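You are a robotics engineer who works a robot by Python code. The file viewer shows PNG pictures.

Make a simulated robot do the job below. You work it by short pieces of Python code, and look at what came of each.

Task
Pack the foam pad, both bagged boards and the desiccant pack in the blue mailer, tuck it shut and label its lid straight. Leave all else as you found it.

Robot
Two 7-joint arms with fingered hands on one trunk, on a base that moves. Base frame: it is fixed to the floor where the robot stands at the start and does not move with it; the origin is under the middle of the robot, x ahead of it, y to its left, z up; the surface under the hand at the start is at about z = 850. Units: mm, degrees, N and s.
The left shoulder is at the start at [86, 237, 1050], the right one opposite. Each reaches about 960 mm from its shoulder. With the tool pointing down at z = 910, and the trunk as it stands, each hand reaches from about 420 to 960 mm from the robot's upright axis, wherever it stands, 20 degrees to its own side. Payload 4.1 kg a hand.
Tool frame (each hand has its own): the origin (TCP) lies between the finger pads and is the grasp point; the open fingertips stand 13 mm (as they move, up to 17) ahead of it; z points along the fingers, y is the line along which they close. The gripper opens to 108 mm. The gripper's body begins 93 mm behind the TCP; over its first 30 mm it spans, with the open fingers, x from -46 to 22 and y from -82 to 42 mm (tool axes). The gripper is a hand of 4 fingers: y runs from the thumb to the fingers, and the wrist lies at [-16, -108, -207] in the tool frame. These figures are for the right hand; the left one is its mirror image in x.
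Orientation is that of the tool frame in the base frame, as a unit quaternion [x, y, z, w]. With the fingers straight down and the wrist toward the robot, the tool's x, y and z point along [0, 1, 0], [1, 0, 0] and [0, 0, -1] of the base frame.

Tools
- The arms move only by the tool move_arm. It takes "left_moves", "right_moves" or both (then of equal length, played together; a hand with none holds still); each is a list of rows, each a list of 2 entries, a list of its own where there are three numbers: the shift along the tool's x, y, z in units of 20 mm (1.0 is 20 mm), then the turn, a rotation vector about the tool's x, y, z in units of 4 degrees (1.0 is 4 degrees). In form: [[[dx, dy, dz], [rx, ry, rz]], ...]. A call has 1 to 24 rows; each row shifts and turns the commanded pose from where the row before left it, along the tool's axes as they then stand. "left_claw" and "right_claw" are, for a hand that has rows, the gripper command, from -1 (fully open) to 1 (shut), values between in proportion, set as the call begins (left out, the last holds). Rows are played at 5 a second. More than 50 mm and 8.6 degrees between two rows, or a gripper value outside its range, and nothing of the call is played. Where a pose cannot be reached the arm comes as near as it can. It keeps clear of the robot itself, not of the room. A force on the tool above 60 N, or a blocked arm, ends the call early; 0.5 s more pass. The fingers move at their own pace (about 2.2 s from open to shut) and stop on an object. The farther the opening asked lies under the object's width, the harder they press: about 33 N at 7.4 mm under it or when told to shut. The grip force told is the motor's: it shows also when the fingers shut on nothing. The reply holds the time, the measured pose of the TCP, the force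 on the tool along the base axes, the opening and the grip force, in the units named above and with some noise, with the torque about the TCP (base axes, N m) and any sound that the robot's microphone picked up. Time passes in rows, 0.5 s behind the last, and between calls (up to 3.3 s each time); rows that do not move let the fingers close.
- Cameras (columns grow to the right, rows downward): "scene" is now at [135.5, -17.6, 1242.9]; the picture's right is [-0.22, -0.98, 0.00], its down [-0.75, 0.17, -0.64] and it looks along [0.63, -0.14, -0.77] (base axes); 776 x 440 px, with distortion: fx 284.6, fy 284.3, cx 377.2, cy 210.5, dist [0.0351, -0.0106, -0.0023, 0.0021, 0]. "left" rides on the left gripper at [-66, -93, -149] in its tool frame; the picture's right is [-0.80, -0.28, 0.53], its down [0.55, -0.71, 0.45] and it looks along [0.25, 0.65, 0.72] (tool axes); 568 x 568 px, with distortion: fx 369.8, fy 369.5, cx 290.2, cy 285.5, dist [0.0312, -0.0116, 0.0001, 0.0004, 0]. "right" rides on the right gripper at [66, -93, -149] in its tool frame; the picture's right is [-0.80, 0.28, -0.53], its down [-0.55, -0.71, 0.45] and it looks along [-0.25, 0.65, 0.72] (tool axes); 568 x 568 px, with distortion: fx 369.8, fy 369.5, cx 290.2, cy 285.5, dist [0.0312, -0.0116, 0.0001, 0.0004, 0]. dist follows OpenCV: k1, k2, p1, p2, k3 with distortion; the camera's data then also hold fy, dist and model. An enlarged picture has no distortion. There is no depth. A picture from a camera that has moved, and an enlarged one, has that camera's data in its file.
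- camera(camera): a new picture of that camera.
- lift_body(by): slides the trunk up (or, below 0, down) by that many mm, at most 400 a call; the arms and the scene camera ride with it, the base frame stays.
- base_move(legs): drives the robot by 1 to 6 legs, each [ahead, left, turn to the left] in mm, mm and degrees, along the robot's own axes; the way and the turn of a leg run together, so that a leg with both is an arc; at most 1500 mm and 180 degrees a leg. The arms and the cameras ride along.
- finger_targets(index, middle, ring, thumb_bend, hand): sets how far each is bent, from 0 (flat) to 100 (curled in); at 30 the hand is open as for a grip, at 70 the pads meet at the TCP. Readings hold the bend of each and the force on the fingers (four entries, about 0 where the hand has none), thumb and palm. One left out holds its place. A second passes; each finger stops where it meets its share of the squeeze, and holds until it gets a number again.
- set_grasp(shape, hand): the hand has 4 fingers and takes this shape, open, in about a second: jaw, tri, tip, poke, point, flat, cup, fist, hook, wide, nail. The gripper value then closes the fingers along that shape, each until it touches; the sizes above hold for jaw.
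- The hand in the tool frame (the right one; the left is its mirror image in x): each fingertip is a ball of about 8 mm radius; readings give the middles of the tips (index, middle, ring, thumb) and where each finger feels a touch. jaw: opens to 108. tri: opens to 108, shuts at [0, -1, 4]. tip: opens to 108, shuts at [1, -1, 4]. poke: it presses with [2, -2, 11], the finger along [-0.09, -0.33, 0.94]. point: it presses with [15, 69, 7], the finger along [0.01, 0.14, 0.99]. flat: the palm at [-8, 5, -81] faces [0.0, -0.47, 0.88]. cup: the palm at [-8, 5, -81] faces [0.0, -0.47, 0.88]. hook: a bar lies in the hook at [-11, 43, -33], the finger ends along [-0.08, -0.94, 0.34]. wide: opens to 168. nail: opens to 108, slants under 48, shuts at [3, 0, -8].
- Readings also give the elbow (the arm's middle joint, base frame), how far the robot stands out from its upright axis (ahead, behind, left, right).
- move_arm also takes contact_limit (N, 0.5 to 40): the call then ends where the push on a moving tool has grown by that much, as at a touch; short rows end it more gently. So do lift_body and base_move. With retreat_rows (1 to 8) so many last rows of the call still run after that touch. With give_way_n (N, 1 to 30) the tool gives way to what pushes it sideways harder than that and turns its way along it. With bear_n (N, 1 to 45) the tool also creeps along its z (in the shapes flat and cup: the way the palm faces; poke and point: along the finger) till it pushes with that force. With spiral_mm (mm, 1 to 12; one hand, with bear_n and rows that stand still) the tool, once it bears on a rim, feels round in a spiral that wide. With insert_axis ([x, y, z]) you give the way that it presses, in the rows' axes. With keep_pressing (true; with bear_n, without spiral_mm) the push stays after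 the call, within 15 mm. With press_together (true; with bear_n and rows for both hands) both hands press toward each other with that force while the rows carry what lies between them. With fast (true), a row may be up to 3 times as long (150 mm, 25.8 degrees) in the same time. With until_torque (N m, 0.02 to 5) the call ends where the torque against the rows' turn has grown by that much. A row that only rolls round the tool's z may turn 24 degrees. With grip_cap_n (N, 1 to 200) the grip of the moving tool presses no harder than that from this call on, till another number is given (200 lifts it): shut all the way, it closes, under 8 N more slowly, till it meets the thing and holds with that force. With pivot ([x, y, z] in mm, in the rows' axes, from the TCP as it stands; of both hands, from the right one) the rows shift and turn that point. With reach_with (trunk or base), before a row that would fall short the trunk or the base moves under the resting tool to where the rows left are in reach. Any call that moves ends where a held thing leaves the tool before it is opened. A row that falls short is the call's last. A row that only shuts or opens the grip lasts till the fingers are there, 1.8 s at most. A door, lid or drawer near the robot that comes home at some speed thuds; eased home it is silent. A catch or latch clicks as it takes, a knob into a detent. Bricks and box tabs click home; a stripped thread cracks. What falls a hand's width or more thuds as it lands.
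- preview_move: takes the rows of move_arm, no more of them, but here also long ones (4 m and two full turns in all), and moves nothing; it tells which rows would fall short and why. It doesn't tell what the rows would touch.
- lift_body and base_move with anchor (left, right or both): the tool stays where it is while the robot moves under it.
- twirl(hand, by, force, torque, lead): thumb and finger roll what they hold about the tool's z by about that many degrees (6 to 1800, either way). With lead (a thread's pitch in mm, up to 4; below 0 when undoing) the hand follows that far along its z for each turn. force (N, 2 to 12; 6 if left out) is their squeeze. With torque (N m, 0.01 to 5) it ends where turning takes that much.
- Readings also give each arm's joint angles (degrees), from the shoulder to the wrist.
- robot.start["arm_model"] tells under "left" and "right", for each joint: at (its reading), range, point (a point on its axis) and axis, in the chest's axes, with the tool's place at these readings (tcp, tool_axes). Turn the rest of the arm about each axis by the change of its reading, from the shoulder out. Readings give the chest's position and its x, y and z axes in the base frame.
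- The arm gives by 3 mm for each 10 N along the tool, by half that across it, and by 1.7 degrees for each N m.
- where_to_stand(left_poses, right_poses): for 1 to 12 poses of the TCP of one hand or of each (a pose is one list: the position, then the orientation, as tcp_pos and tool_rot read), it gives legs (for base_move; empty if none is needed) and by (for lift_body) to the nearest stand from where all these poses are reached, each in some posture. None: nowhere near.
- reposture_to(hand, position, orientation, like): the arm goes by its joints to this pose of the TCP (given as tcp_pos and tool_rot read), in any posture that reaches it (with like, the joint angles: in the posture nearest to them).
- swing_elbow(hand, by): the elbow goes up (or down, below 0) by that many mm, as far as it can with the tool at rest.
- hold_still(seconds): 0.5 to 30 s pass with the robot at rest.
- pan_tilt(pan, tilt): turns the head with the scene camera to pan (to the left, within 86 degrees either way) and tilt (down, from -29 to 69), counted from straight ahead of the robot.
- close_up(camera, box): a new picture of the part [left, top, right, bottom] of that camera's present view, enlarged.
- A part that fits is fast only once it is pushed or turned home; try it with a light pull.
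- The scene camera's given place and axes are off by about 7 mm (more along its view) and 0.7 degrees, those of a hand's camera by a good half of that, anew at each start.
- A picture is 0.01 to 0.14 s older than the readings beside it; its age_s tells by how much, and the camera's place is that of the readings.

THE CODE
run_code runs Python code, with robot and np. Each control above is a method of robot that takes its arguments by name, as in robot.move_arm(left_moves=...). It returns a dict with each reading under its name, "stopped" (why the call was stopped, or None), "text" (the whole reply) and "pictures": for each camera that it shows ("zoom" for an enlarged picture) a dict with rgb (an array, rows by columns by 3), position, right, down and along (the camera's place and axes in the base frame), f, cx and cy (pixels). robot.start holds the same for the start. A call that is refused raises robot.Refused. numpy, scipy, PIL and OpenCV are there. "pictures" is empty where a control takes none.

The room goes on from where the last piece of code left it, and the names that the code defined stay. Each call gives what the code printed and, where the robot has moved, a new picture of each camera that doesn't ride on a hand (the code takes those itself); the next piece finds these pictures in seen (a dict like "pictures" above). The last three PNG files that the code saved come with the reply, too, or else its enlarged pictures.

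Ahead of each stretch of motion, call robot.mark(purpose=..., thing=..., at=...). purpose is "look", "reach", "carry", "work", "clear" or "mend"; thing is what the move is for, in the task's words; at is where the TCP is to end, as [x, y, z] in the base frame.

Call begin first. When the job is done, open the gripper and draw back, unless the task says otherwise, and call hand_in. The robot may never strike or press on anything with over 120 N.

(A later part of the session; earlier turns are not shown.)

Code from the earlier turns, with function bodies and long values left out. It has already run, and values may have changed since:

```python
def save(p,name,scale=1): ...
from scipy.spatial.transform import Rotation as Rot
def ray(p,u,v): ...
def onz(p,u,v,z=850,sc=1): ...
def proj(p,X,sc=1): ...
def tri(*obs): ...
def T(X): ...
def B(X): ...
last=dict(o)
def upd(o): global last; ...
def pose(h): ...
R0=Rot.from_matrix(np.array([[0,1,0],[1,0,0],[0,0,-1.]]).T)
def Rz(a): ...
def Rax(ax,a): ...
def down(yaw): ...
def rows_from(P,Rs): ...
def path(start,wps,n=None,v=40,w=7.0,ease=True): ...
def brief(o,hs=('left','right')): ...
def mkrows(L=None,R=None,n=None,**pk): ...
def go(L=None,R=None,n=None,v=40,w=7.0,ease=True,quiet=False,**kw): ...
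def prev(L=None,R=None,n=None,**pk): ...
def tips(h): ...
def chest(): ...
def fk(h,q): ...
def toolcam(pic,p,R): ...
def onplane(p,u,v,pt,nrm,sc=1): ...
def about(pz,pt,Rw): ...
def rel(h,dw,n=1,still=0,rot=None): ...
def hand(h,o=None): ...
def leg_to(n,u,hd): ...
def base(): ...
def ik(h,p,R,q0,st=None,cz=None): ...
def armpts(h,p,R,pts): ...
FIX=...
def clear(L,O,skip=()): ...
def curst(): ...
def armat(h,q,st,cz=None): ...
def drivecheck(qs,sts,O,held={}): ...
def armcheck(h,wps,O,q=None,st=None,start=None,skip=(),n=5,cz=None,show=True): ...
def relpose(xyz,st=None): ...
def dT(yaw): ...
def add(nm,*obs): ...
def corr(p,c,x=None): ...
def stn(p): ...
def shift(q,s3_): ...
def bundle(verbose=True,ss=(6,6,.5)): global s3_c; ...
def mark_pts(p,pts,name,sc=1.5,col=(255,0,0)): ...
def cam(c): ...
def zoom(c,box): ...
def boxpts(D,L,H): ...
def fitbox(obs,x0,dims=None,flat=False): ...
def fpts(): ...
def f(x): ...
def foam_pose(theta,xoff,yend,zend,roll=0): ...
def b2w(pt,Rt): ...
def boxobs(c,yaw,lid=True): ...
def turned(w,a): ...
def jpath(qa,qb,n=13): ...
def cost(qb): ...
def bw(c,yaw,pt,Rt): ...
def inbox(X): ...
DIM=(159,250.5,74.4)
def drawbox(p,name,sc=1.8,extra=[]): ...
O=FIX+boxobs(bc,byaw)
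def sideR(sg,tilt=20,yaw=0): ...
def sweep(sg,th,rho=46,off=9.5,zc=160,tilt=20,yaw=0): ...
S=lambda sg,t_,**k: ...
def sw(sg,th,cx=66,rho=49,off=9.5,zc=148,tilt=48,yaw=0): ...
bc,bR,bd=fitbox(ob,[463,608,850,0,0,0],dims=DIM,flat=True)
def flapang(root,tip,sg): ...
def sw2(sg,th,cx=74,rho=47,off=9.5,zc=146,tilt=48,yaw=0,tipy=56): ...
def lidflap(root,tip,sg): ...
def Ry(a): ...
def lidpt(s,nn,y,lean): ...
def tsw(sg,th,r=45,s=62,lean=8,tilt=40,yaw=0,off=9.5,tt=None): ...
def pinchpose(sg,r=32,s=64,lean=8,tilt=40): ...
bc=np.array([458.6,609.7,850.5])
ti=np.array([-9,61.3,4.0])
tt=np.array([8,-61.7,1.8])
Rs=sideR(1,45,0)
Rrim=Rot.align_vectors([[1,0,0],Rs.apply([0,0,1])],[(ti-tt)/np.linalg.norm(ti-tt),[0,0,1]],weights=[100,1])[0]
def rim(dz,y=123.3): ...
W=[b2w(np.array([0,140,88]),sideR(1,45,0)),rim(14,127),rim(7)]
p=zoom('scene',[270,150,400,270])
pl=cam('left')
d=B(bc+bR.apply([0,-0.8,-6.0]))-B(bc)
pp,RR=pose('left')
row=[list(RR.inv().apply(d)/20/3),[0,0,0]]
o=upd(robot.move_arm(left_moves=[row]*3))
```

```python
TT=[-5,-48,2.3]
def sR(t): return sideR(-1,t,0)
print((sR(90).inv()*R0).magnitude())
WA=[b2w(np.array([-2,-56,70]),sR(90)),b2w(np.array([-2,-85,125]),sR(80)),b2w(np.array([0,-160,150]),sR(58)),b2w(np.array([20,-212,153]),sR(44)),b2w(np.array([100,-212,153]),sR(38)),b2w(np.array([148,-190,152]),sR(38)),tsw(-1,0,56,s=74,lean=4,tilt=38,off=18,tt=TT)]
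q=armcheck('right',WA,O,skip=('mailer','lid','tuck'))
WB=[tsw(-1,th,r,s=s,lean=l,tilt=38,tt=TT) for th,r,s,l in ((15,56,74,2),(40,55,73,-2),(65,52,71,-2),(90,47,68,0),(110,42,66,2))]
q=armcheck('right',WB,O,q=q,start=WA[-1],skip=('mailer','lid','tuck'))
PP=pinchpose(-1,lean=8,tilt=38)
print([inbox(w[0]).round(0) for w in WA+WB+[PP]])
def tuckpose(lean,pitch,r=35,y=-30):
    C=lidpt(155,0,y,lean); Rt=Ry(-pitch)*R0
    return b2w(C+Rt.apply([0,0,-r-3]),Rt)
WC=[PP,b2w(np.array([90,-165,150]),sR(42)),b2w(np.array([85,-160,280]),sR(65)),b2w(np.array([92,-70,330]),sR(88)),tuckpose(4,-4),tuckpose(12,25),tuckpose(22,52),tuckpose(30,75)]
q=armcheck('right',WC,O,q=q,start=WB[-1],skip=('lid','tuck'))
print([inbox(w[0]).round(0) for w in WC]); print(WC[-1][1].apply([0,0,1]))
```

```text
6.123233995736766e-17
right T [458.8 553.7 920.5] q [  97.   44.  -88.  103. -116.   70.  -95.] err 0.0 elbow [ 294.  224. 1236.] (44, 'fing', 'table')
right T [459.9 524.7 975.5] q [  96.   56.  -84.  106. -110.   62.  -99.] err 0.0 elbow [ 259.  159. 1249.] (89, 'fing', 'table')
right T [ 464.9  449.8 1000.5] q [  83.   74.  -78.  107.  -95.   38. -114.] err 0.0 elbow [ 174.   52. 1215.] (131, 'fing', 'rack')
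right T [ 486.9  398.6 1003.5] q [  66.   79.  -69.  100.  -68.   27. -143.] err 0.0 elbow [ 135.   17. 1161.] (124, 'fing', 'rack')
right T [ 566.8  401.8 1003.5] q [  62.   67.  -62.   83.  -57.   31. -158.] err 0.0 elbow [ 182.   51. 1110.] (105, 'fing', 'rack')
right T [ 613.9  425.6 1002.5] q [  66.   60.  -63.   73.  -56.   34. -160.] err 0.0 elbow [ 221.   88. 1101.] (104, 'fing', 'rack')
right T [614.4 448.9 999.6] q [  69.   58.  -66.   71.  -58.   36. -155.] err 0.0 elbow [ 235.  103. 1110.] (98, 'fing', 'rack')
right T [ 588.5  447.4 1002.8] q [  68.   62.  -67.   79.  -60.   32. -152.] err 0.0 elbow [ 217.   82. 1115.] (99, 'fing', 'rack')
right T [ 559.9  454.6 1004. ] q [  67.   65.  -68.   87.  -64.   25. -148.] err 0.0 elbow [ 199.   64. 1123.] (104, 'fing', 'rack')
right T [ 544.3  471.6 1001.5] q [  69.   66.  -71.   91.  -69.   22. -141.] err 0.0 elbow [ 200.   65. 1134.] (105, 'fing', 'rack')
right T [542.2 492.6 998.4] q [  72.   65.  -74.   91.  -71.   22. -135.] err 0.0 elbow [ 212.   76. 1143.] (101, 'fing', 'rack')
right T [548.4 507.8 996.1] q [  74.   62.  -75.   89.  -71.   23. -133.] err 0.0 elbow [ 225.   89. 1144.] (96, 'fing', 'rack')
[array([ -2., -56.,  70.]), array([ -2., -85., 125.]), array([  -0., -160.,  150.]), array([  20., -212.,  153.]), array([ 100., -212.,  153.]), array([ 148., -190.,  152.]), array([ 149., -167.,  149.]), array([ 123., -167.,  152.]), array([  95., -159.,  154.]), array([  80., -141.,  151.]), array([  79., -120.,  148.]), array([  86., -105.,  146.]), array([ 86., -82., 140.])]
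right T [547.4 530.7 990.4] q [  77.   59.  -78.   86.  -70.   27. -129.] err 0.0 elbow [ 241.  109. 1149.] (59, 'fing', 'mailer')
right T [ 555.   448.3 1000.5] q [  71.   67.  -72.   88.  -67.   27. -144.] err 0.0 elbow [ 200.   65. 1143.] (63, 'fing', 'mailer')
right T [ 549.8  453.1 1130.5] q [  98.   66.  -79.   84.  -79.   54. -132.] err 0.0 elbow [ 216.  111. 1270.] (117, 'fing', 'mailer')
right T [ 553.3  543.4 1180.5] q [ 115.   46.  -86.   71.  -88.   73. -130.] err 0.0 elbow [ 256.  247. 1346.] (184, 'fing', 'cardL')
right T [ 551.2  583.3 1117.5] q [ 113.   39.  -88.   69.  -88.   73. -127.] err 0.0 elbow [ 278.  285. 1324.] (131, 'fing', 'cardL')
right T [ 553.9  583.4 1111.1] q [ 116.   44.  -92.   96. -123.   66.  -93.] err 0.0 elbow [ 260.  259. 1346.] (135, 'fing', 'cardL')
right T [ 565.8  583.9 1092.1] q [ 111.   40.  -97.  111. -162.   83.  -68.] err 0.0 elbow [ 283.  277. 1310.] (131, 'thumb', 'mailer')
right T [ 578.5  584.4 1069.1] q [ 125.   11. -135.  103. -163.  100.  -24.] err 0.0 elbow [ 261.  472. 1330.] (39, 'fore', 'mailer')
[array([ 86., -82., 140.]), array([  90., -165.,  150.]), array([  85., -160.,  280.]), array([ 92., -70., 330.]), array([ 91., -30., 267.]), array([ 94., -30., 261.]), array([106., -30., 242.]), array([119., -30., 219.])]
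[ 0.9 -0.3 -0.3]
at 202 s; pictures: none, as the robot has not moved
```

```python
WA=[b2w(np.array([-2,-56,70]),sR(90)),b2w(np.array([-2,-85,125]),sR(80)),b2w(np.array([0,-160,150]),sR(60)),b2w(np.array([20,-212,153]),sR(48)),b2w(np.array([100,-214,153]),sR(44)),b2w(np.array([148,-192,152]),sR(43)),tsw(-1,0,56,s=74,lean=4,tilt=43,off=20,tt=TT)]
a=mkrows(None,WA,None,v=38)
print(len(a['right_moves'])); print(robot.preview_move(**a)['text'])
n=len(a['right_moves'])
# left: a little more press, rolled 1 deg toward the index
pp,RR=pose('left'); d=B(bc+bR.apply([0,-0.7,-2.0]))-B(bc); ax=RR.inv().apply(B(bc+bR.apply([0,1,0]))-B(bc))
lrows=[[list(RR.inv().apply(d)/20/2),list(ax*0.8/4/2)]]*2+[[[0,0,0],[0,0,0]]]*(n-2)
robot.mark(purpose='reach',thing='right side flap of the mailer lid',at=list(WA[-1][0]))
o=upd(robot.move_arm(left_moves=lrows,right_moves=a['right_moves'],right_claw=1-2*80/168)); brief(o)
print(last['right_fingertips'],[inbox(t).round(0) for t in tips('right')]); print([inbox(t).round(1) for t in tips('left')])
p=zoom('scene',[290,70,520,270]); save(p,'a',1)
pr=cam('right'); save(pr,'b',1)
pl=cam('left'); save(pl,'c',1)
```

```text
14
every row is in reach
right fingertips at the last pose, as now bent (base frame): [[778.0, 196.0, 999.0], [773.0, 185.0, 986.0], [769.0, 169.0, 974.0], [700.0, 212.0, 996.0]]
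t 206.1 stopped: None
left T [453.1 735.  933.1] base [685.5 525.  933.1] F_T [ 0.6  2.4 17.4] w 102.5 gf 0.1 ff [5.2, 0.0, 0.1, 0.0, 13.2, 0.0] J [37.6, 64.4, -42.8, 130.1, 46.5, -52.9, 99.8]
right T [619.2 450.4 997.5] base [739.1 199.9 997.5] F_T [ 0.1 -0.2  0.5] w 81.5 gf 0.0 ff [0.0, 0.0, 0.0, 0.0, 0.0, 0.0] J [72.0, 57.5, -69.6, 70.8, -61.2, 36.7, -152.9]
  >> left joints allow a turn about the tool's z of: [40.0, -100.0]
  >> right joints allow a turn about the tool's z of: [100.0, -10.0]
[[9.1, 47.6, 3.8], [-8.9, 48.8, 4.3], [-29.0, 48.4, -0.1], [-4.9, -48.2, 3.9]] [array([ 202., -156.,  148.]), array([ 202., -168.,  134.]), array([ 201., -185.,  123.]), array([ 106., -166.,  144.])]
[array([ 63.9, 123.7,  79.6]), array([ 58.6, 136.1,  65.8]), array([ 55. , 151.3,  56.1]), array([-61.3, 122.4,  83.7])]
at 206 s; pictures: scene, a.png, b.png, c.png
```

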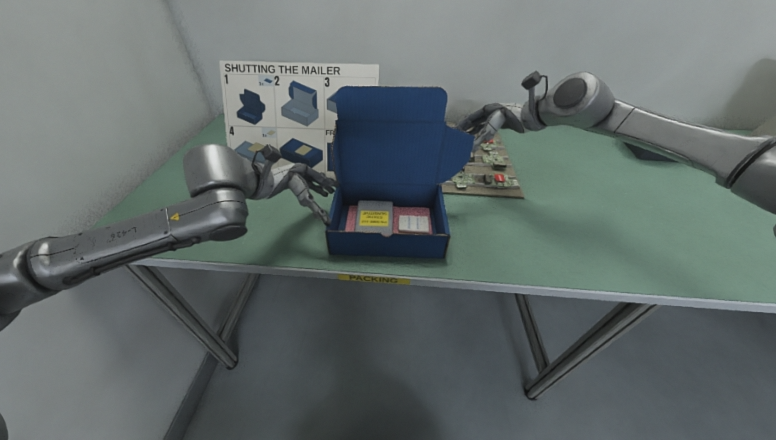

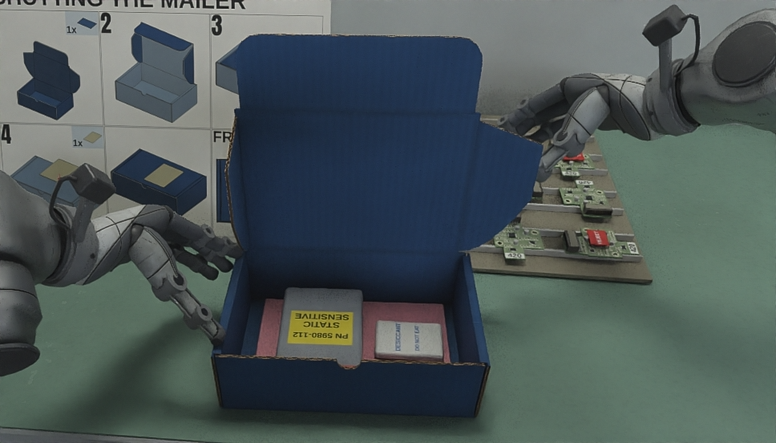

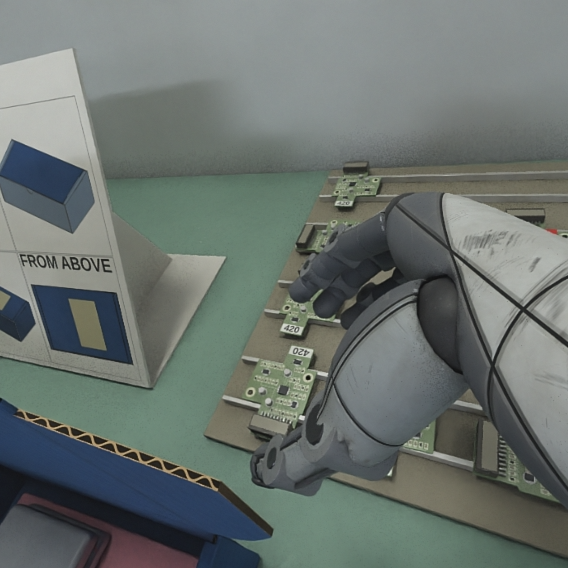

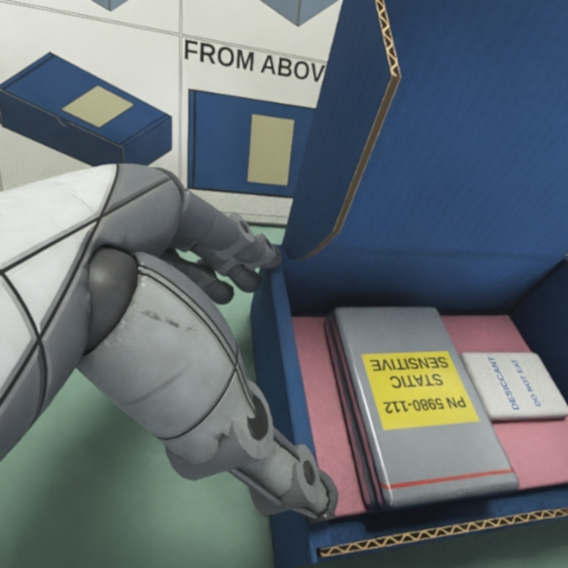

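```python
TT=[-4.9,-48.2,3.9]
WB=[tsw(-1,th,r,s=s,lean=l,tilt=t,tt=TT) for th,r,s,l,t in ((0,56,75,3,43),(20,56,75,1,42),(45,54,74,-1,41))]
robot.mark(purpose='work',thing='right side flap of the mailer lid',at=list(pinchpose(-1,lean=8,tilt=38)[0]))
o=go(R=WB,v=10,contact_limit=7); brief(o,['left'])
print([inbox(t).round(0) for t in tips('right')],last['right_touch'])
p=zoom('scene',[290,70,520,270]); save(p,'a',1)
pr=cam('right'); save(pr,'b',1)
```

```text
t 209.3 stopped: None
right T [ 558.3  455.7 1006.7] base [ 684.1  226.6 1006.7] F_T [ 0.9 -0.8  0. ] w 79.6 gf 0.0 ff [0.1, 0.0, 0.0, 0.0, 1.2, 0.0] J [69.8, 66.4, -70.3, 88.6, -68.7, 26.1, -142.6]
  >> right joints allow a turn about the tool's z of: [160.0, -10.0]
t 209.3 stopped: None
left T [451.8 734.1 932.3] base [683.9 524.6 932.3] F_T [-0.6  1.  16.6] w 102.1 gf 0.2 ff [0.1, 0.0, 0.1, 0.1, 16.1, 0.0] J [38.1, 64.5, -43.0, 130.0, 47.7, -53.2, 99.7]
  >> right joints allow a turn about the tool's z of: [160.0, -10.0]
[array([ 141., -149.,  161.]), array([ 142., -160.,  147.]), array([ 142., -177.,  135.]), array([  45., -158.,  149.])] [None, None, None, [-2.1, -61.3, -19.3]]
at 209 s; pictures: scene, a.png, b.png
```

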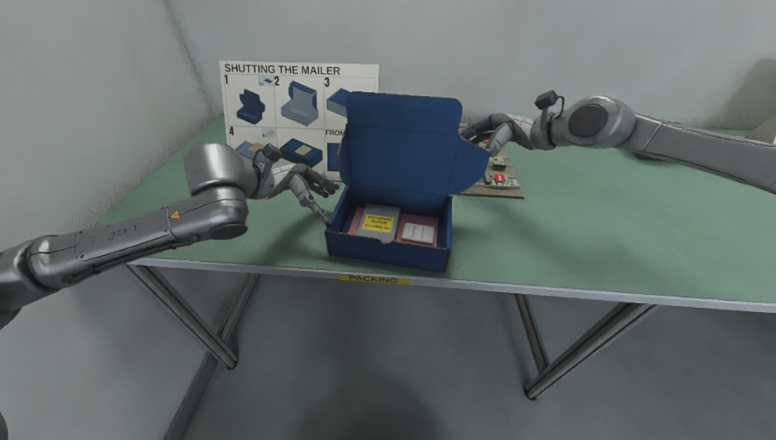

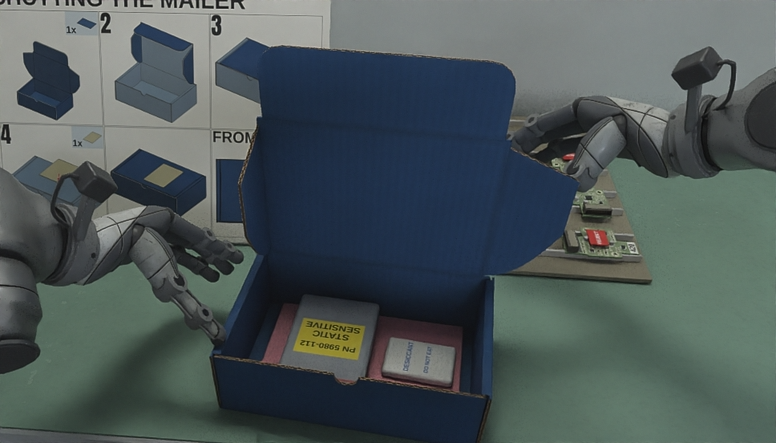

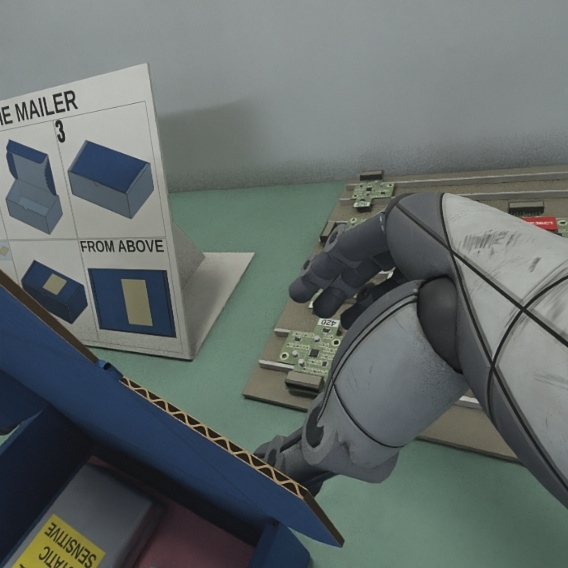

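```python
pl=cam('left'); save(pl,'c',1)
z=zoom('scene',[315,170,475,285]); save(z,'a',1)
obs=[('FLt',p,212,355,1),('FRt',p,490,396,1),('FLb',p,221,408,1),('BRt',p,494,276,1)]
nb=fitbox(obs,[445,600,850.5,-8,0,0,159,250.5,74.4],dims=DIM,flat=True)
print([T(t).round(0) for t in tips('left')],last['left_touch'])
```

```text
fit [440.2 597.6 850.5  -6.3   0.    0.  159.  250.5  74.4] rms mm 1.63
[array([513., 735., 926.]), array([510., 747., 915.]), array([506., 762., 905.]), array([392., 729., 934.])] [None, None, None, [13.8, -66.2, 7.6]]
at 209 s; pictures: c.png, a.png
```

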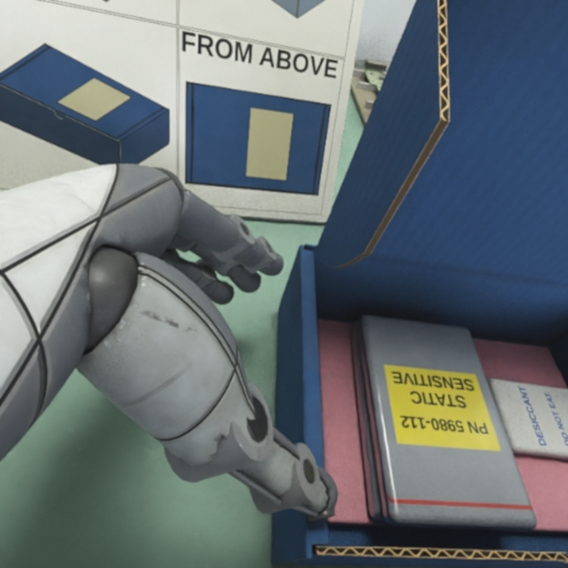

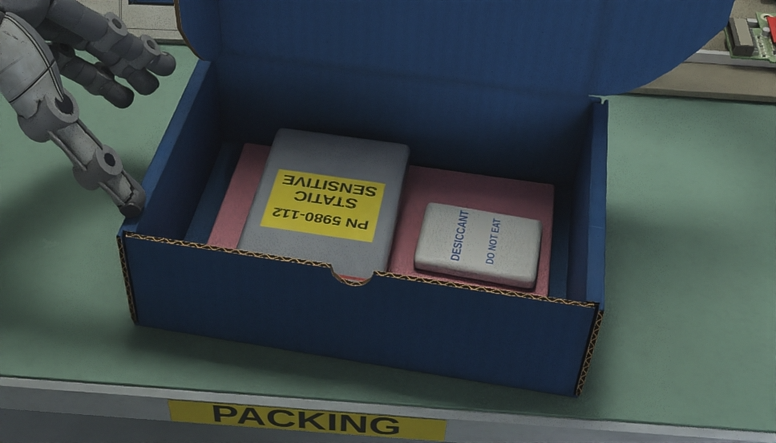

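```python
obs=[('FLt',z,119,232,1),('FRt',z,604,305,1),('FLb',z,134,322,1),('FRb',z,581,397,1),('BLt',z,200,60,1),('BRt',z,608,99,1),('BLt',pl,301,247,1)]
bc,bR,bd=fitbox(obs,[440,598,850.5,-6,0,0,159,250.5,74.4],dims=DIM,flat=True)
byaw=bR.as_euler('xyz',degrees=True)[2]; O=FIX+boxobs(bc,byaw)
print('L',inbox(pose('left')[0]),[inbox(t).round(0) for t in tips('left')]); print('R',inbox(pose('right')[0]),[inbox(t).round(0) for t in tips('right')])
def sL(t): return sideR(1,t,0)
WL=[b2w(np.array([-8,140,100]),sL(46)),b2w(np.array([-60,128,112]),sL(52)),b2w(np.array([-80,60,115]),sL(70)),b2w(np.array([-78,-25,108]),sL(87)),b2w(np.array([-78,-42,90]),sL(90)),b2w(np.array([-78,-42,57]),sL(90))]
q=armcheck('left',WL,O,skip=('mailer',))
a=mkrows(WL,None,None,v=36); print(len(a['left_moves']),robot.preview_move(**a)['text'])
```

```text
fit [439.  597.7 850.5  -6.5   0.    0.  159.  250.5  74.4] rms mm 1.72
L [ -2.7 136.9  81.8] [array([ 59., 144.,  76.]), array([ 54., 156.,  64.]), array([ 48., 171.,  54.]), array([-62., 125.,  84.])]
R [ 134.5 -127.6  156.2] [array([ 180., -112.,  161.]), array([ 183., -123.,  147.]), array([ 186., -139.,  135.]), array([  87., -135.,  149.])]
left T [446.9 737.8 950.5] q [ 41.  70. -44. 127.  63. -40.  77.] err 0.0 elbow [ 117. 1148. 1056.] (2, 'fing', 'lid')
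left T [393.9 731.7 962.5] q [ 40.  73. -43. 138.  56. -48.  85.] err 0.0 elbow [ 102. 1158. 1070.] (12, 'fing', 'lid')
left T [366.3 666.4 965.5] q [ 43.  41. -34. 143.  45. -99.  79.] err 0.1 elbow [ 196. 1024.  944.] (58, 'fing', 'lid')
left T [358.7 581.7 958.5] q [  62.   30.  -55.  136.   40. -114.   89.] err 0.0 elbow [ 282.  921. 1003.] (72, 'fing', 'lid')
left T [356.7 564.8 940.5] q [  64.   28.  -61.  134.   39. -114.   91.] err 0.0 elbow [ 289.  904. 1009.] (72, 'fing', 'lid')
left T [356.7 564.8 907.5] q [  61.   28.  -65.  133.   34. -111.   91.] err 0.0 elbow [280. 911. 992.] (66, 'fing', 'table')
13 every row is in reach
left fingertips at the last pose, as now bent (base frame): [[588.0, 365.0, 895.0], [596.0, 381.0, 895.0], [604.0, 396.0, 899.0], [487.0, 434.0, 894.0]]
at 209 s; pictures: scene
```

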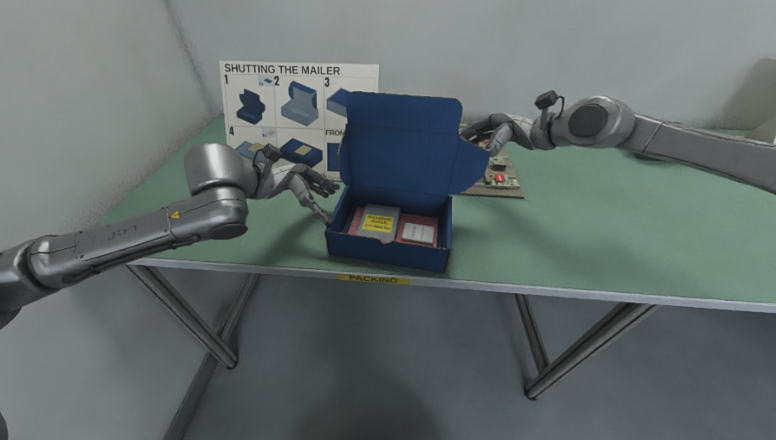

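```python
WL=[b2w(np.array([-8,141,102]),sL(46)),b2w(np.array([-58,130,112]),sL(50)),b2w(np.array([-78,60,114]),sL(60)),b2w(np.array([-78,-20,106]),sL(72)),b2w(np.array([-78,-42,88]),sL(75))]
WR=[b2w(np.array([150,-138,155]),pose('right')[1].inv().inv() if False else sR(42)),tsw(-1,0,56,s=75,lean=2,tilt=43,off=18,tt=TT)]
lr=path(pose('left'),WL,v=34); rr=path(pose('right'),WR,n=6)
zero=[[0,0,0],[0,0,0]]
lr=[zero]*2+lr; rr=rr+[zero]*(len(lr)-len(rr))
print(robot.preview_move(left_moves=lr,right_moves=rr)['text'])
robot.mark(purpose='mend',thing='blue mailer (new hold on its front wall)',at=list(b2w(np.array([-78,-46,59]),sL(75))[0]))
o=upd(robot.move_arm(left_moves=lr[:5],right_moves=rr[:5]))
o=upd(robot.move_arm(left_moves=lr[5:],right_moves=rr[5:],left_claw=1-2*40/168)); brief(o)
print('L',inbox(pose('left')[0]),[inbox(t).round(0) for t in tips('left')]); print('R',inbox(pose('right')[0]),[inbox(t).round(0) for t in tips('right')])
p=zoom('scene',[290,70,520,290]); save(p,'a',1)
pl=cam('left'); save(pl,'b',1)
```

```text
every row is in reach
left fingertips at the last pose, as now bent (base frame): [[586.0, 364.0, 928.0], [594.0, 380.0, 924.0], [602.0, 395.0, 923.0], [486.0, 433.0, 923.0]]
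right fingertips at the last pose, as now bent (base frame): [[722.0, 172.0, 1005.0], [716.0, 162.0, 992.0], [708.0, 148.0, 981.0], [632.0, 208.0, 999.0]]
t 214.3 stopped: None
left T [359.  565.2 929. ] base [537.  399.9 929. ] F_T [ 0.3 -0.5 -0.9] w 41.0 gf 0.0 ff [0.0, 0.0, 0.0, 0.0, 0.1, 0.1] J [55.9, 32.5, -57.4, 138.4, 33.4, -102.0, 92.9]
right T [ 562.8  415.2 1003.2] base [ 673.9  187.1 1003.2] F_T [-0.1 -0.5 -0.1] w 79.5 gf 0.0 ff [0.1, 0.0, 0.0, 0.0, 0.1, 0.0] J [76.5, 71.5, -78.4, 90.5, -75.1, 25.3, -127.7]
  >> left joints allow a turn about the tool's z of: [270.0, -60.0]
  >> right joints allow a turn about the tool's z of: [160.0, -20.0]
L [-75.8 -41.4  78.5] [array([-49., -52.,  77.]), array([-47., -33.,  73.]), array([-47., -15.,  73.]), array([-105.,  -40.,   75.])]
R [ 143.7 -167.4  152.7] [array([ 191., -158.,  155.]), array([ 192., -170.,  141.]), array([ 191., -187.,  130.]), array([  95., -168.,  148.])]
at 214 s; pictures: scene, a.png, b.png
```

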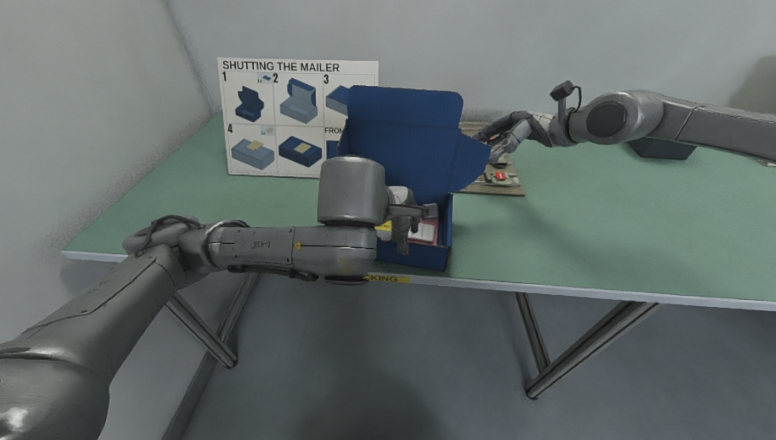

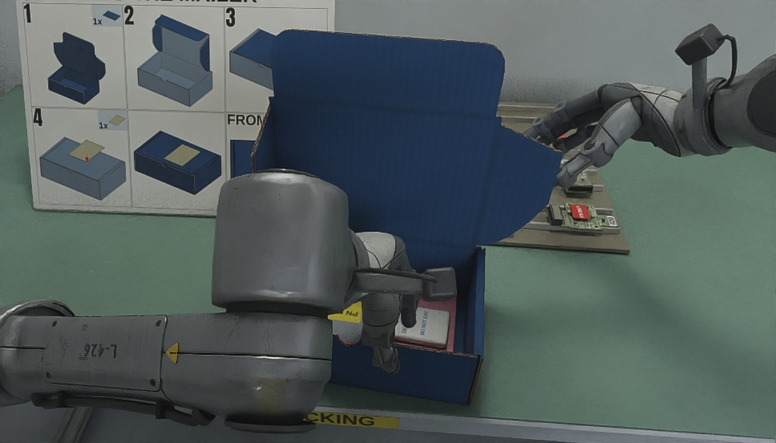

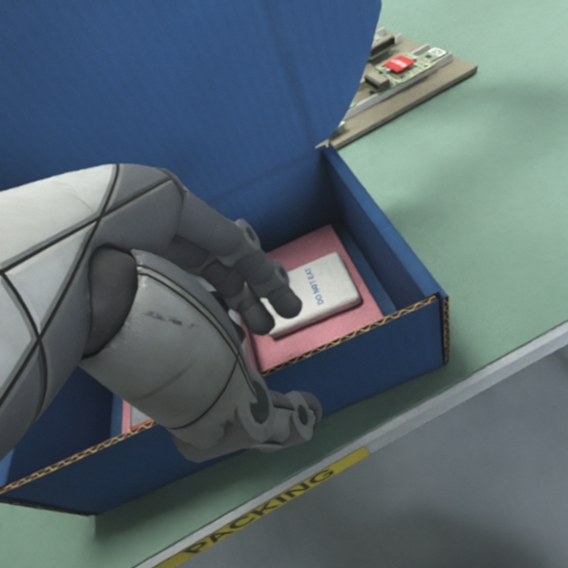

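```python
obs=[('FRt',pl,447,294,1),('FRb',pl,449,362,1),('FLb',pl,96,515,1),('BRt',pl,331,146,1),('FRt',p,481,356,1),('FRb',p,473,404,1),('BRt',p,485,246,1)]
bc,bR,bd=fitbox(obs,[440,598,850.5,-6,0,0,159,250.5,74.4],dims=DIM,flat=True)
byaw=bR.as_euler('xyz',degrees=True)[2]; O=FIX+boxobs(bc,byaw)
G=b2w(np.array([-78,-47,58]),sL(76))
robot.mark(purpose='mend',thing='blue mailer (new hold on its front wall)',at=list(G[0]))
o=go(L=[G],n=4,contact_limit=6,left_claw=1-2*26/168)
o=upd(robot.move_arm(left_moves=[zero],left_claw=1,grip_cap_n=25)); 
o=upd(robot.hold_still(seconds=0.6)); brief(o)
print('L',inbox(pose('left')[0]),[inbox(t).round(0) for t in tips('left')],last['left_fingertips'],last['left_touch'])
pl=cam('left'); save(pl,'b',1)
```

```text
fit [440.8 599.5 850.5  -6.7   0.    0.  159.  250.5  74.4] rms mm 1.65
t 215.7 stopped: None
left T [357.8 561.6 907.2] base [534.6 397.  907.2] F_T [-0.3  0.1  0.5] w 25.7 gf 0.1 ff [0.0, 0.0, 0.0, 0.0, 0.0, 0.0] J [54.5, 31.9, -59.1, 136.9, 32.1, -100.5, 92.0]
  >> left joints allow a turn about the tool's z of: [270.0, -60.0]
t 217.8 stopped: None
left T [357.9 561.9 907. ] base [534.8 397.3 907. ] F_T [0.1 1.  0.8] w 0.0 gf 25.4 ff [15.8, 5.3, 4.3, 0.1, 25.2, 0.0] J [54.4, 31.9, -59.1, 136.9, 32.1, -100.6, 92.1]
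right T [ 562.8  415.2 1003.4] base [ 673.9  187.1 1003.4] F_T [ 0.3  0.9 -0.6] w 79.5 gf 0.1 ff [0.1, 0.1, 0.1, 0.0, 0.1, 0.0] J [76.5, 71.5, -78.3, 90.5, -75.1, 25.3, -127.7]
L [-78.  -46.9  56.5] [array([-74., -61.,  57.]), array([-73., -39.,  51.]), array([-74., -20.,  48.]), array([-87., -49.,  53.])] [[-13.3, 4.2, 3.0], [9.2, 4.5, 3.4], [28.1, 4.0, 1.8], [-1.0, -8.9, 3.7]] [[-13.7, -0.7, 2.9], [10.3, -0.7, 3.4], [27.0, -0.6, 1.3], [-1.4, -4.2, 3.0]]
at 218 s; pictures: scene, b.png
```

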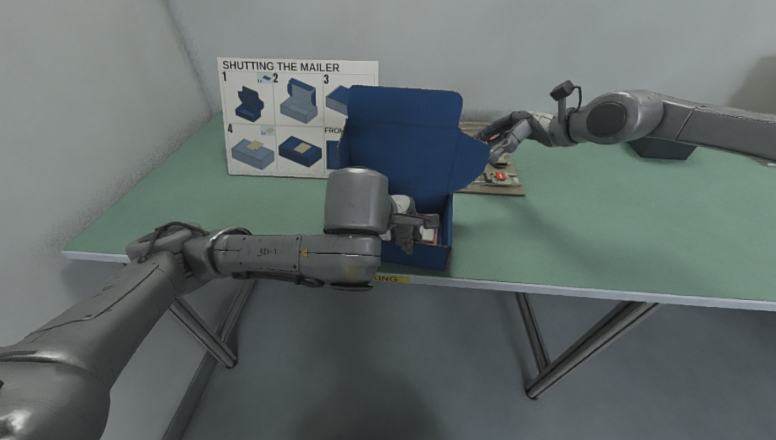

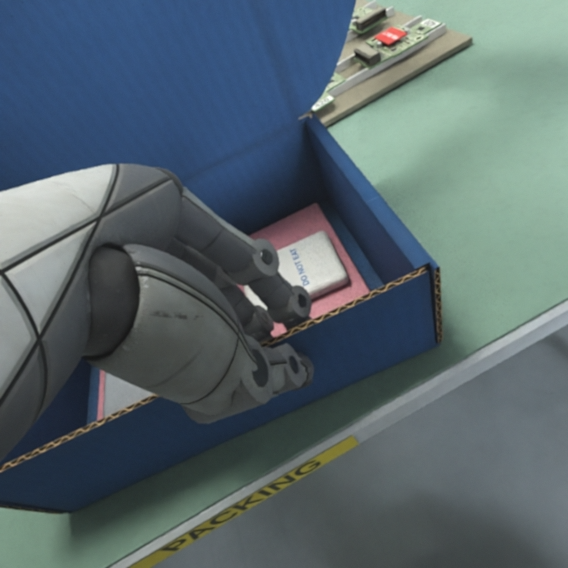

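```python
robot.mark(purpose='work',thing='right side flap of the mailer lid',at=list(pinchpose(-1,lean=8,tilt=38)[0]))
WB=[tsw(-1,th,r,s=s,lean=l,tilt=t,tt=TT) for th,r,s,l,t in ((0,56,75,2,43),(18,56,75,0,42),(40,54,74,-2,41))]
rr=path(pose('right'),WB,v=10)
lr=rel('left',[0,0,-5.5],2)
rr=[zero]*1+rr; lr=lr+[zero]*(len(rr)-2)
o=upd(robot.move_arm(left_moves=lr,right_moves=rr)); brief(o)
print([inbox(t).round(0) for t in tips('right')],last['right_touch'])
p=zoom('scene',[290,70,520,290]); save(p,'a',1)
pr=cam('right'); save(pr,'b',1)
pl=cam('left'); save(pl,'c',1)
```

```text
t 219.9 stopped: None
left T [357.7 561.6 906.2] base [534.5 397.1 906.2] F_T [-2.4  2.  10.5] w 0.0 gf 25.3 ff [12.1, 5.6, 6.0, 0.1, 26.4, 0.0] J [54.1, 32.1, -59.2, 136.9, 31.6, -99.9, 91.6]
right T [ 518.5  428.8 1005.5] base [ 637.3  215.6 1005.5] F_T [ 1.5 -3.5  0.5] w 80.8 gf 0.0 ff [0.0, 0.0, 0.0, 0.0, 3.2, 0.0] J [79.7, 76.1, -82.0, 101.9, -92.8, 19.1, -108.0]
  >> left joints allow a turn about the tool's z of: [270.0, -70.0]
  >> right joints allow a turn about the tool's z of: [360.0, 0.0]
[array([ 144., -151.,  161.]), array([ 146., -163.,  147.]), array([ 146., -179.,  135.]), array([  49., -161.,  147.])] [None, None, None, [-1.6, -53.0, 12.2]]
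at 220 s; pictures: scene, a.png, b.png, c.png
```

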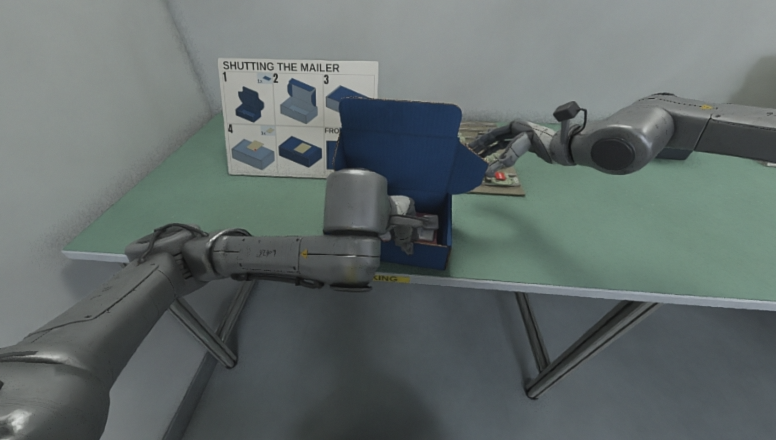

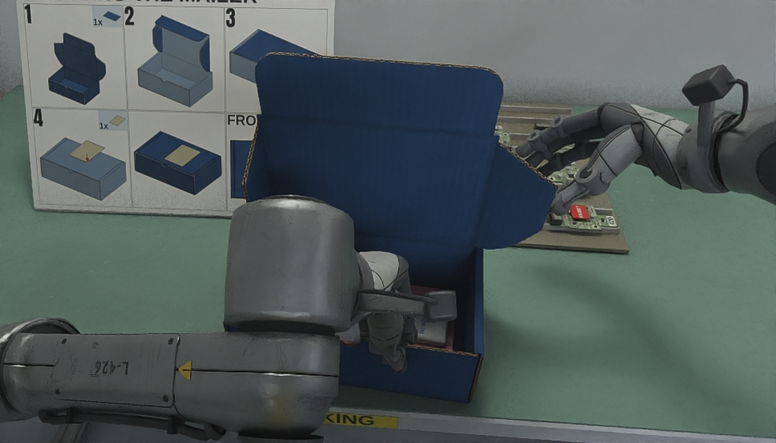

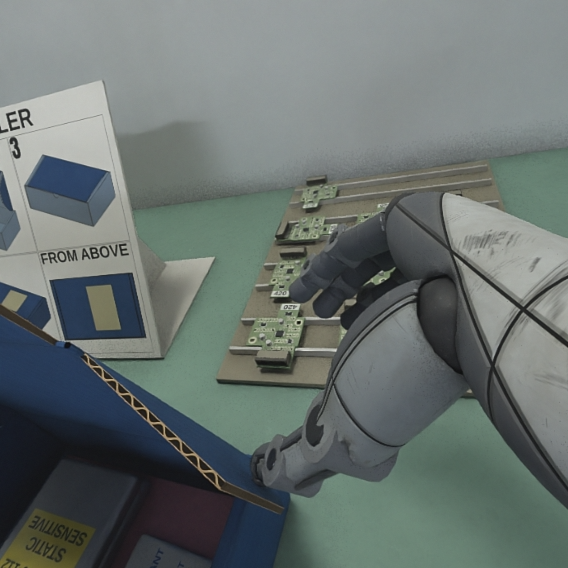

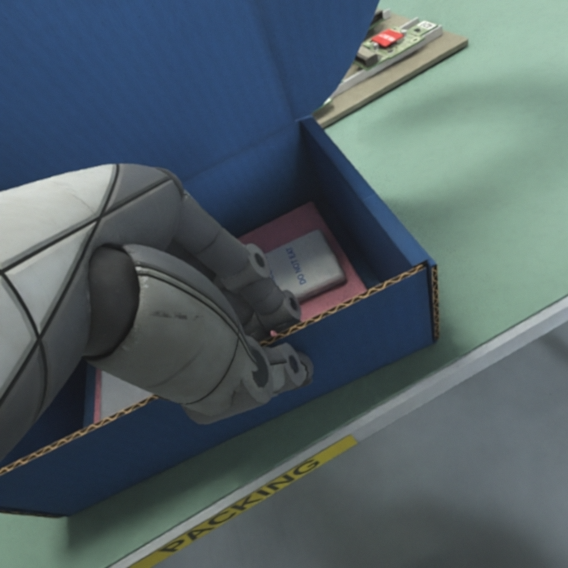

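```python
tip=inbox(tri((p,555,184,1),(pr,220,487,1))[0]); root=inbox(tri((p,497,141,1),(pr,84,354,1))[0]); print(tip,root,lidflap(root,tip,-1))
WB=[tsw(-1,th,r,s=s,lean=l,tilt=t,tt=TT) for th,r,s,l,t in ((60,53,73,-5,41),(85,49,70,-4,40),(110,44,67,0,40))]
a=mkrows(None,WB,None,v=10); print(robot.preview_move(**a)['text'])
q=armcheck('right',WB+[pinchpose(-1,lean=6,tilt=40)],O,skip=('mailer','lid','tuck'))
o=go(R=WB,v=10,contact_limit=7); brief(o,['left'])
print([inbox(t).round(0) for t in tips('right')],last['right_touch'])
p=zoom('scene',[290,70,520,290]); save(p,'a',1)
pr=cam('right'); save(pr,'b',1)
```

```text
[  25.7 -169.9  195.8] [  48.4 -113.6  220.5] (np.float64(-11.5), np.float64(25.1), np.float64(129.2), np.float64(63.9))
every row is in reach
right fingertips at the last pose, as now bent (base frame): [[697.0, 258.0, 1002.0], [691.0, 248.0, 989.0], [684.0, 234.0, 977.0], [607.0, 294.0, 992.0]]
right T [ 501.3  444.9 1004.6] q [  78.   76.  -78.  107. -110.   22.  -91.] err 0.0 elbow [ 165.   39. 1195.] (118, 'fing', 'rack')
right T [ 498.6  466.2 1001.1] q [  77.   73.  -76.  108. -115.   24.  -86.] err 0.0 elbow [ 177.   47. 1187.] (121, 'fing', 'rack')
right T [509.5 484.9 998.3] q [  79.   70.  -78.  104. -108.   25.  -90.] err 0.0 elbow [ 197.   63. 1187.] (110, 'fing', 'rack')
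right T [514.  508.  990.7] q [  80.   66.  -79.  100. -100.   28.  -93.] err 0.0 elbow [ 216.   81. 1183.] (96, 'fing', 'rack')
t 223.2 stopped: None
right T [509.2 485.3 997.4] base [648.8 271.7 997.4] F_T [-0.3 -1.   0.9] w 79.5 gf 0.1 ff [0.0, 0.1, 0.0, 0.1, 2.2, 0.0] J [80.4, 70.1, -78.5, 105.1, -110.1, 25.4, -86.3]
  >> right joints allow a turn about the tool's z of: [360.0, -10.0]
t 223.2 stopped: None
left T [357.7 562.2 907.3] base [534.7 397.6 907.3] F_T [-0.4  1.   9.7] w 0.0 gf 24.6 ff [13.3, 4.8, 6.3, 0.1, 24.1, 0.0] J [54.1, 32.1, -59.2, 136.8, 31.6, -99.8, 91.7]
  >> right joints allow a turn about the tool's z of: [360.0, -10.0]
[array([129., -97., 152.]), array([ 130., -108.,  137.]), array([ 130., -124.,  125.]), array([  32., -107.,  141.])] [None, None, None, [-1.5, -47.1, 8.0]]
at 223 s; pictures: scene, a.png, b.png
```

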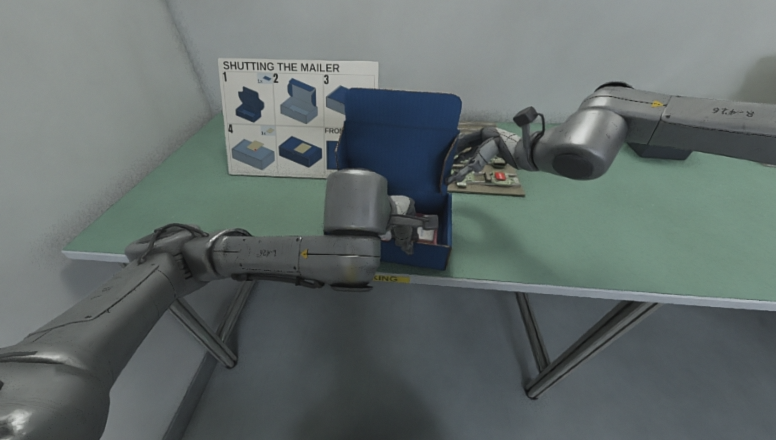

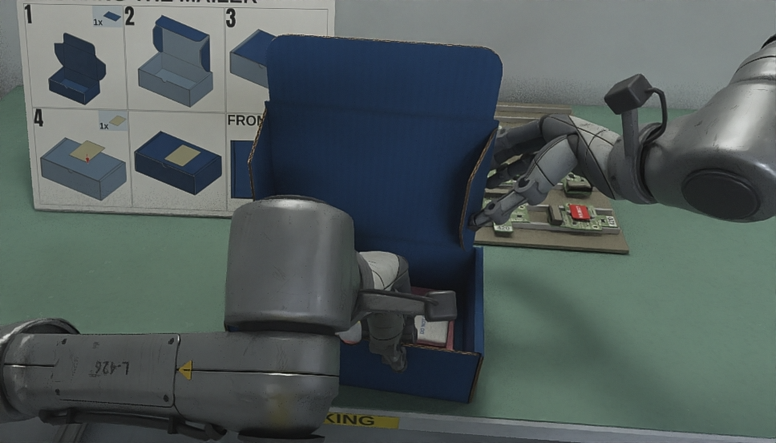

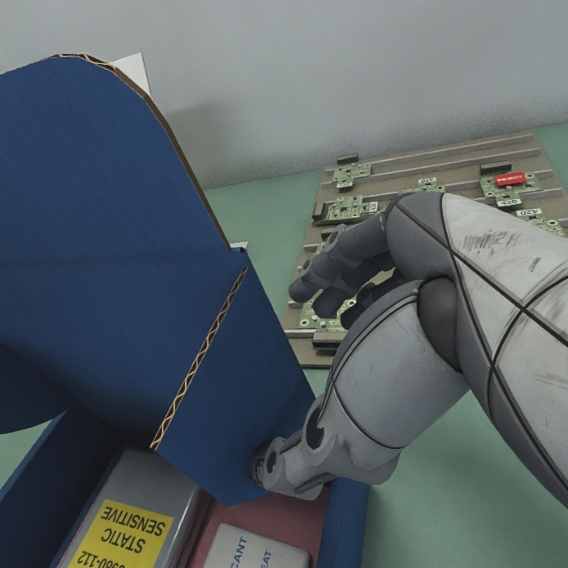

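```python
P=b2w(np.array([94,-82,141]),Ry(6)*sR(39))
mid=b2w(np.array([84,-91,144]),Ry(3)*sR(40))
o=go(R=[mid,P],n=7,ease=False,right_claw=1,grip_cap_n=9,quiet=True)
o=upd(robot.hold_still(seconds=2.5)); brief(o)
print([inbox(t).round(0) for t in tips('right')],last['right_touch'],last['right_bend'])
p=zoom('scene',[290,70,520,290]); save(p,'a',1)
pr=cam('right'); save(pr,'b',1)
```

```text
t 228.1 stopped: None
left T [357.  561.3 906.4] base [533.7 397.  906.4] F_T [-0.9  0.2  7.8] w 0.8 gf 25.1 ff [13.5, 3.7, 6.4, 0.1, 24.4, 0.0] J [53.9, 32.0, -59.5, 136.8, 31.3, -99.8, 91.7]
right T [526.4 509.1 992.4] base [673.4 287.8 992.4] F_T [ 1.9  0.9 -0.2] w 4.0 gf 6.2 ff [3.4, 1.7, 0.0, 0.1, 3.8, 0.1] J [81.8, 65.5, -81.2, 98.3, -97.4, 25.5, -94.8]
[array([ 92., -74., 147.]), array([ 92., -84., 132.]), array([ 96., -95., 121.]), array([ 73., -79., 142.])] [[8.0, -9.3, 2.9], [-11.5, -8.2, 3.3], None, [-0.5, -16.5, 3.4]] [72.0, 72.0, 71.0, 57.0]
at 228 s; pictures: scene, a.png, b.png
```

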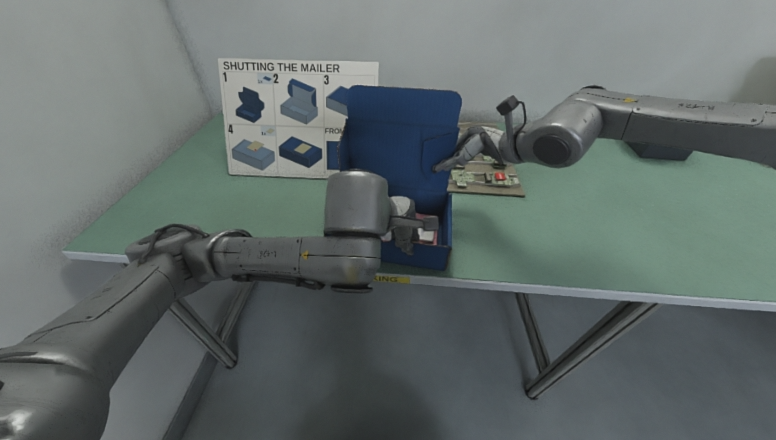

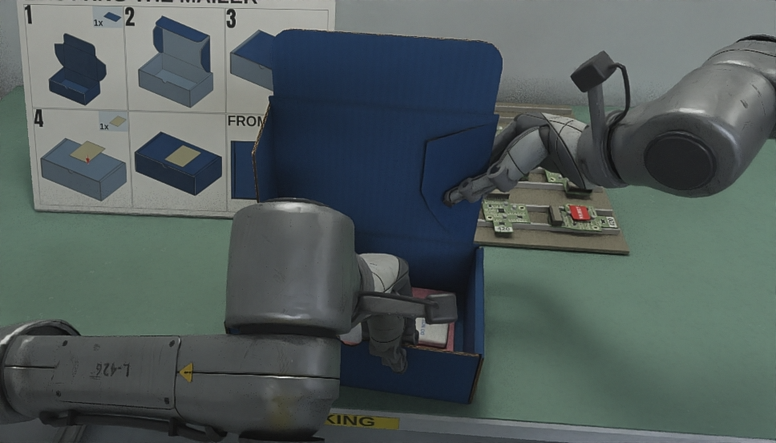

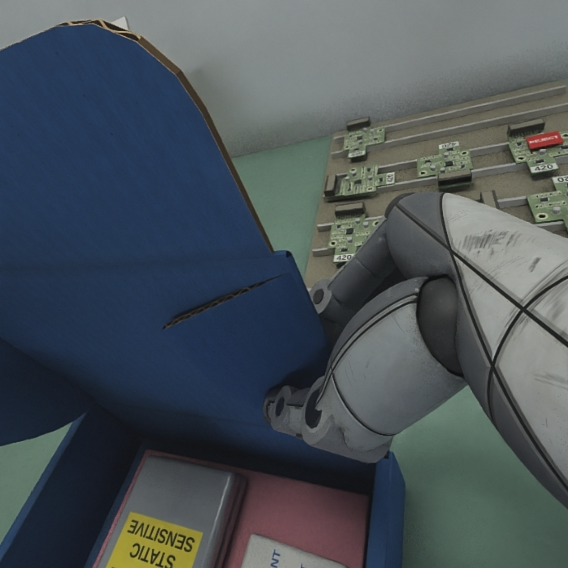

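```python
W=[b2w(np.array([94,-98,142]),Ry(5)*sR(39)),b2w(np.array([92,-135,148]),Ry(3)*sR(42)),b2w(np.array([90,-168,178]),sR(48))]
robot.mark(purpose='clear',thing='right side flap of the mailer lid',at=list(W[-1][0]))
o=go(R=W,n=10,right_claw=1-2*64/168)
print([inbox(t).round(0) for t in tips('right')])
p=zoom('scene',[290,70,520,290]); save(p,'a',1)
pr=cam('right'); save(pr,'b',1)
```

```text
t 230.6 stopped: None
right T [ 509.5  421.  1028.8] base [ 626.2  211.5 1028.8] F_T [-0.1 -0.5 -0.1] w 66.9 gf 0.0 ff [0.0, 0.0, 0.0, 0.0, 0.0, 0.0] J [82.9, 77.2, -79.4, 102.5, -90.8, 30.5, -110.0]
  >> right joints allow a turn about the tool's z of: [360.0, -10.0]
[array([ 128., -160.,  182.]), array([ 129., -174.,  169.]), array([ 129., -190.,  160.]), array([  47., -171.,  173.])]
at 231 s; pictures: scene, a.png, b.png
```

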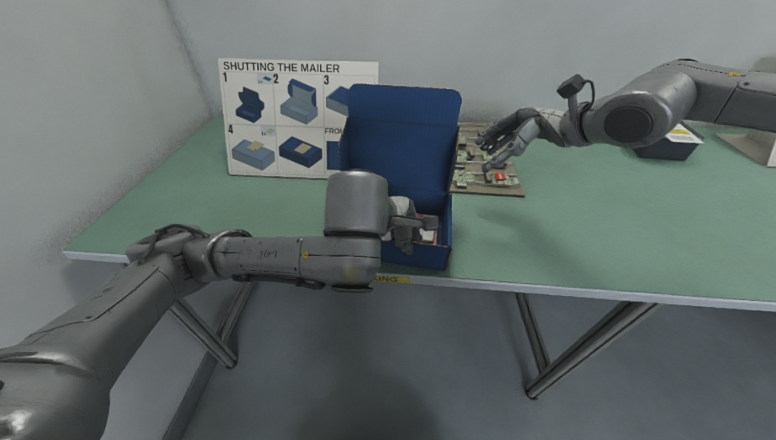

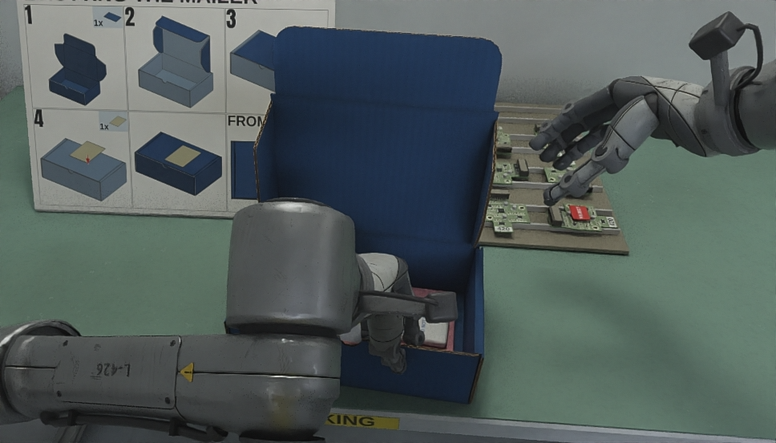

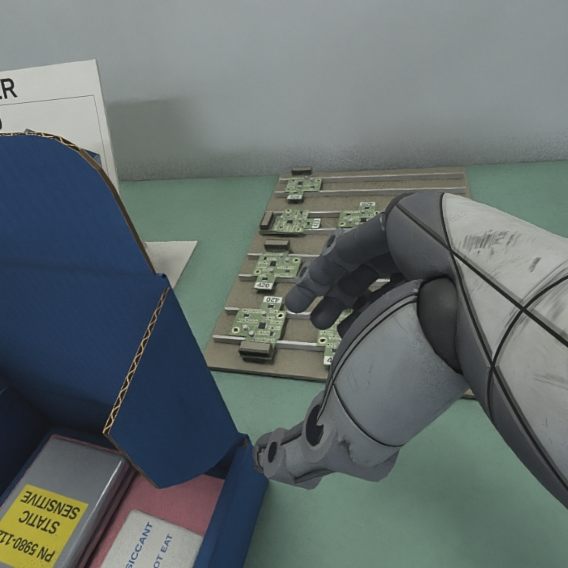

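```python
z=zoom('scene',[325,95,475,205]); save(z,'a',1)
zr=zoom('right',[60,250,310,500]); save(zr,'b',1)
```

```text
at 231 s; pictures: a.png, b.png
```

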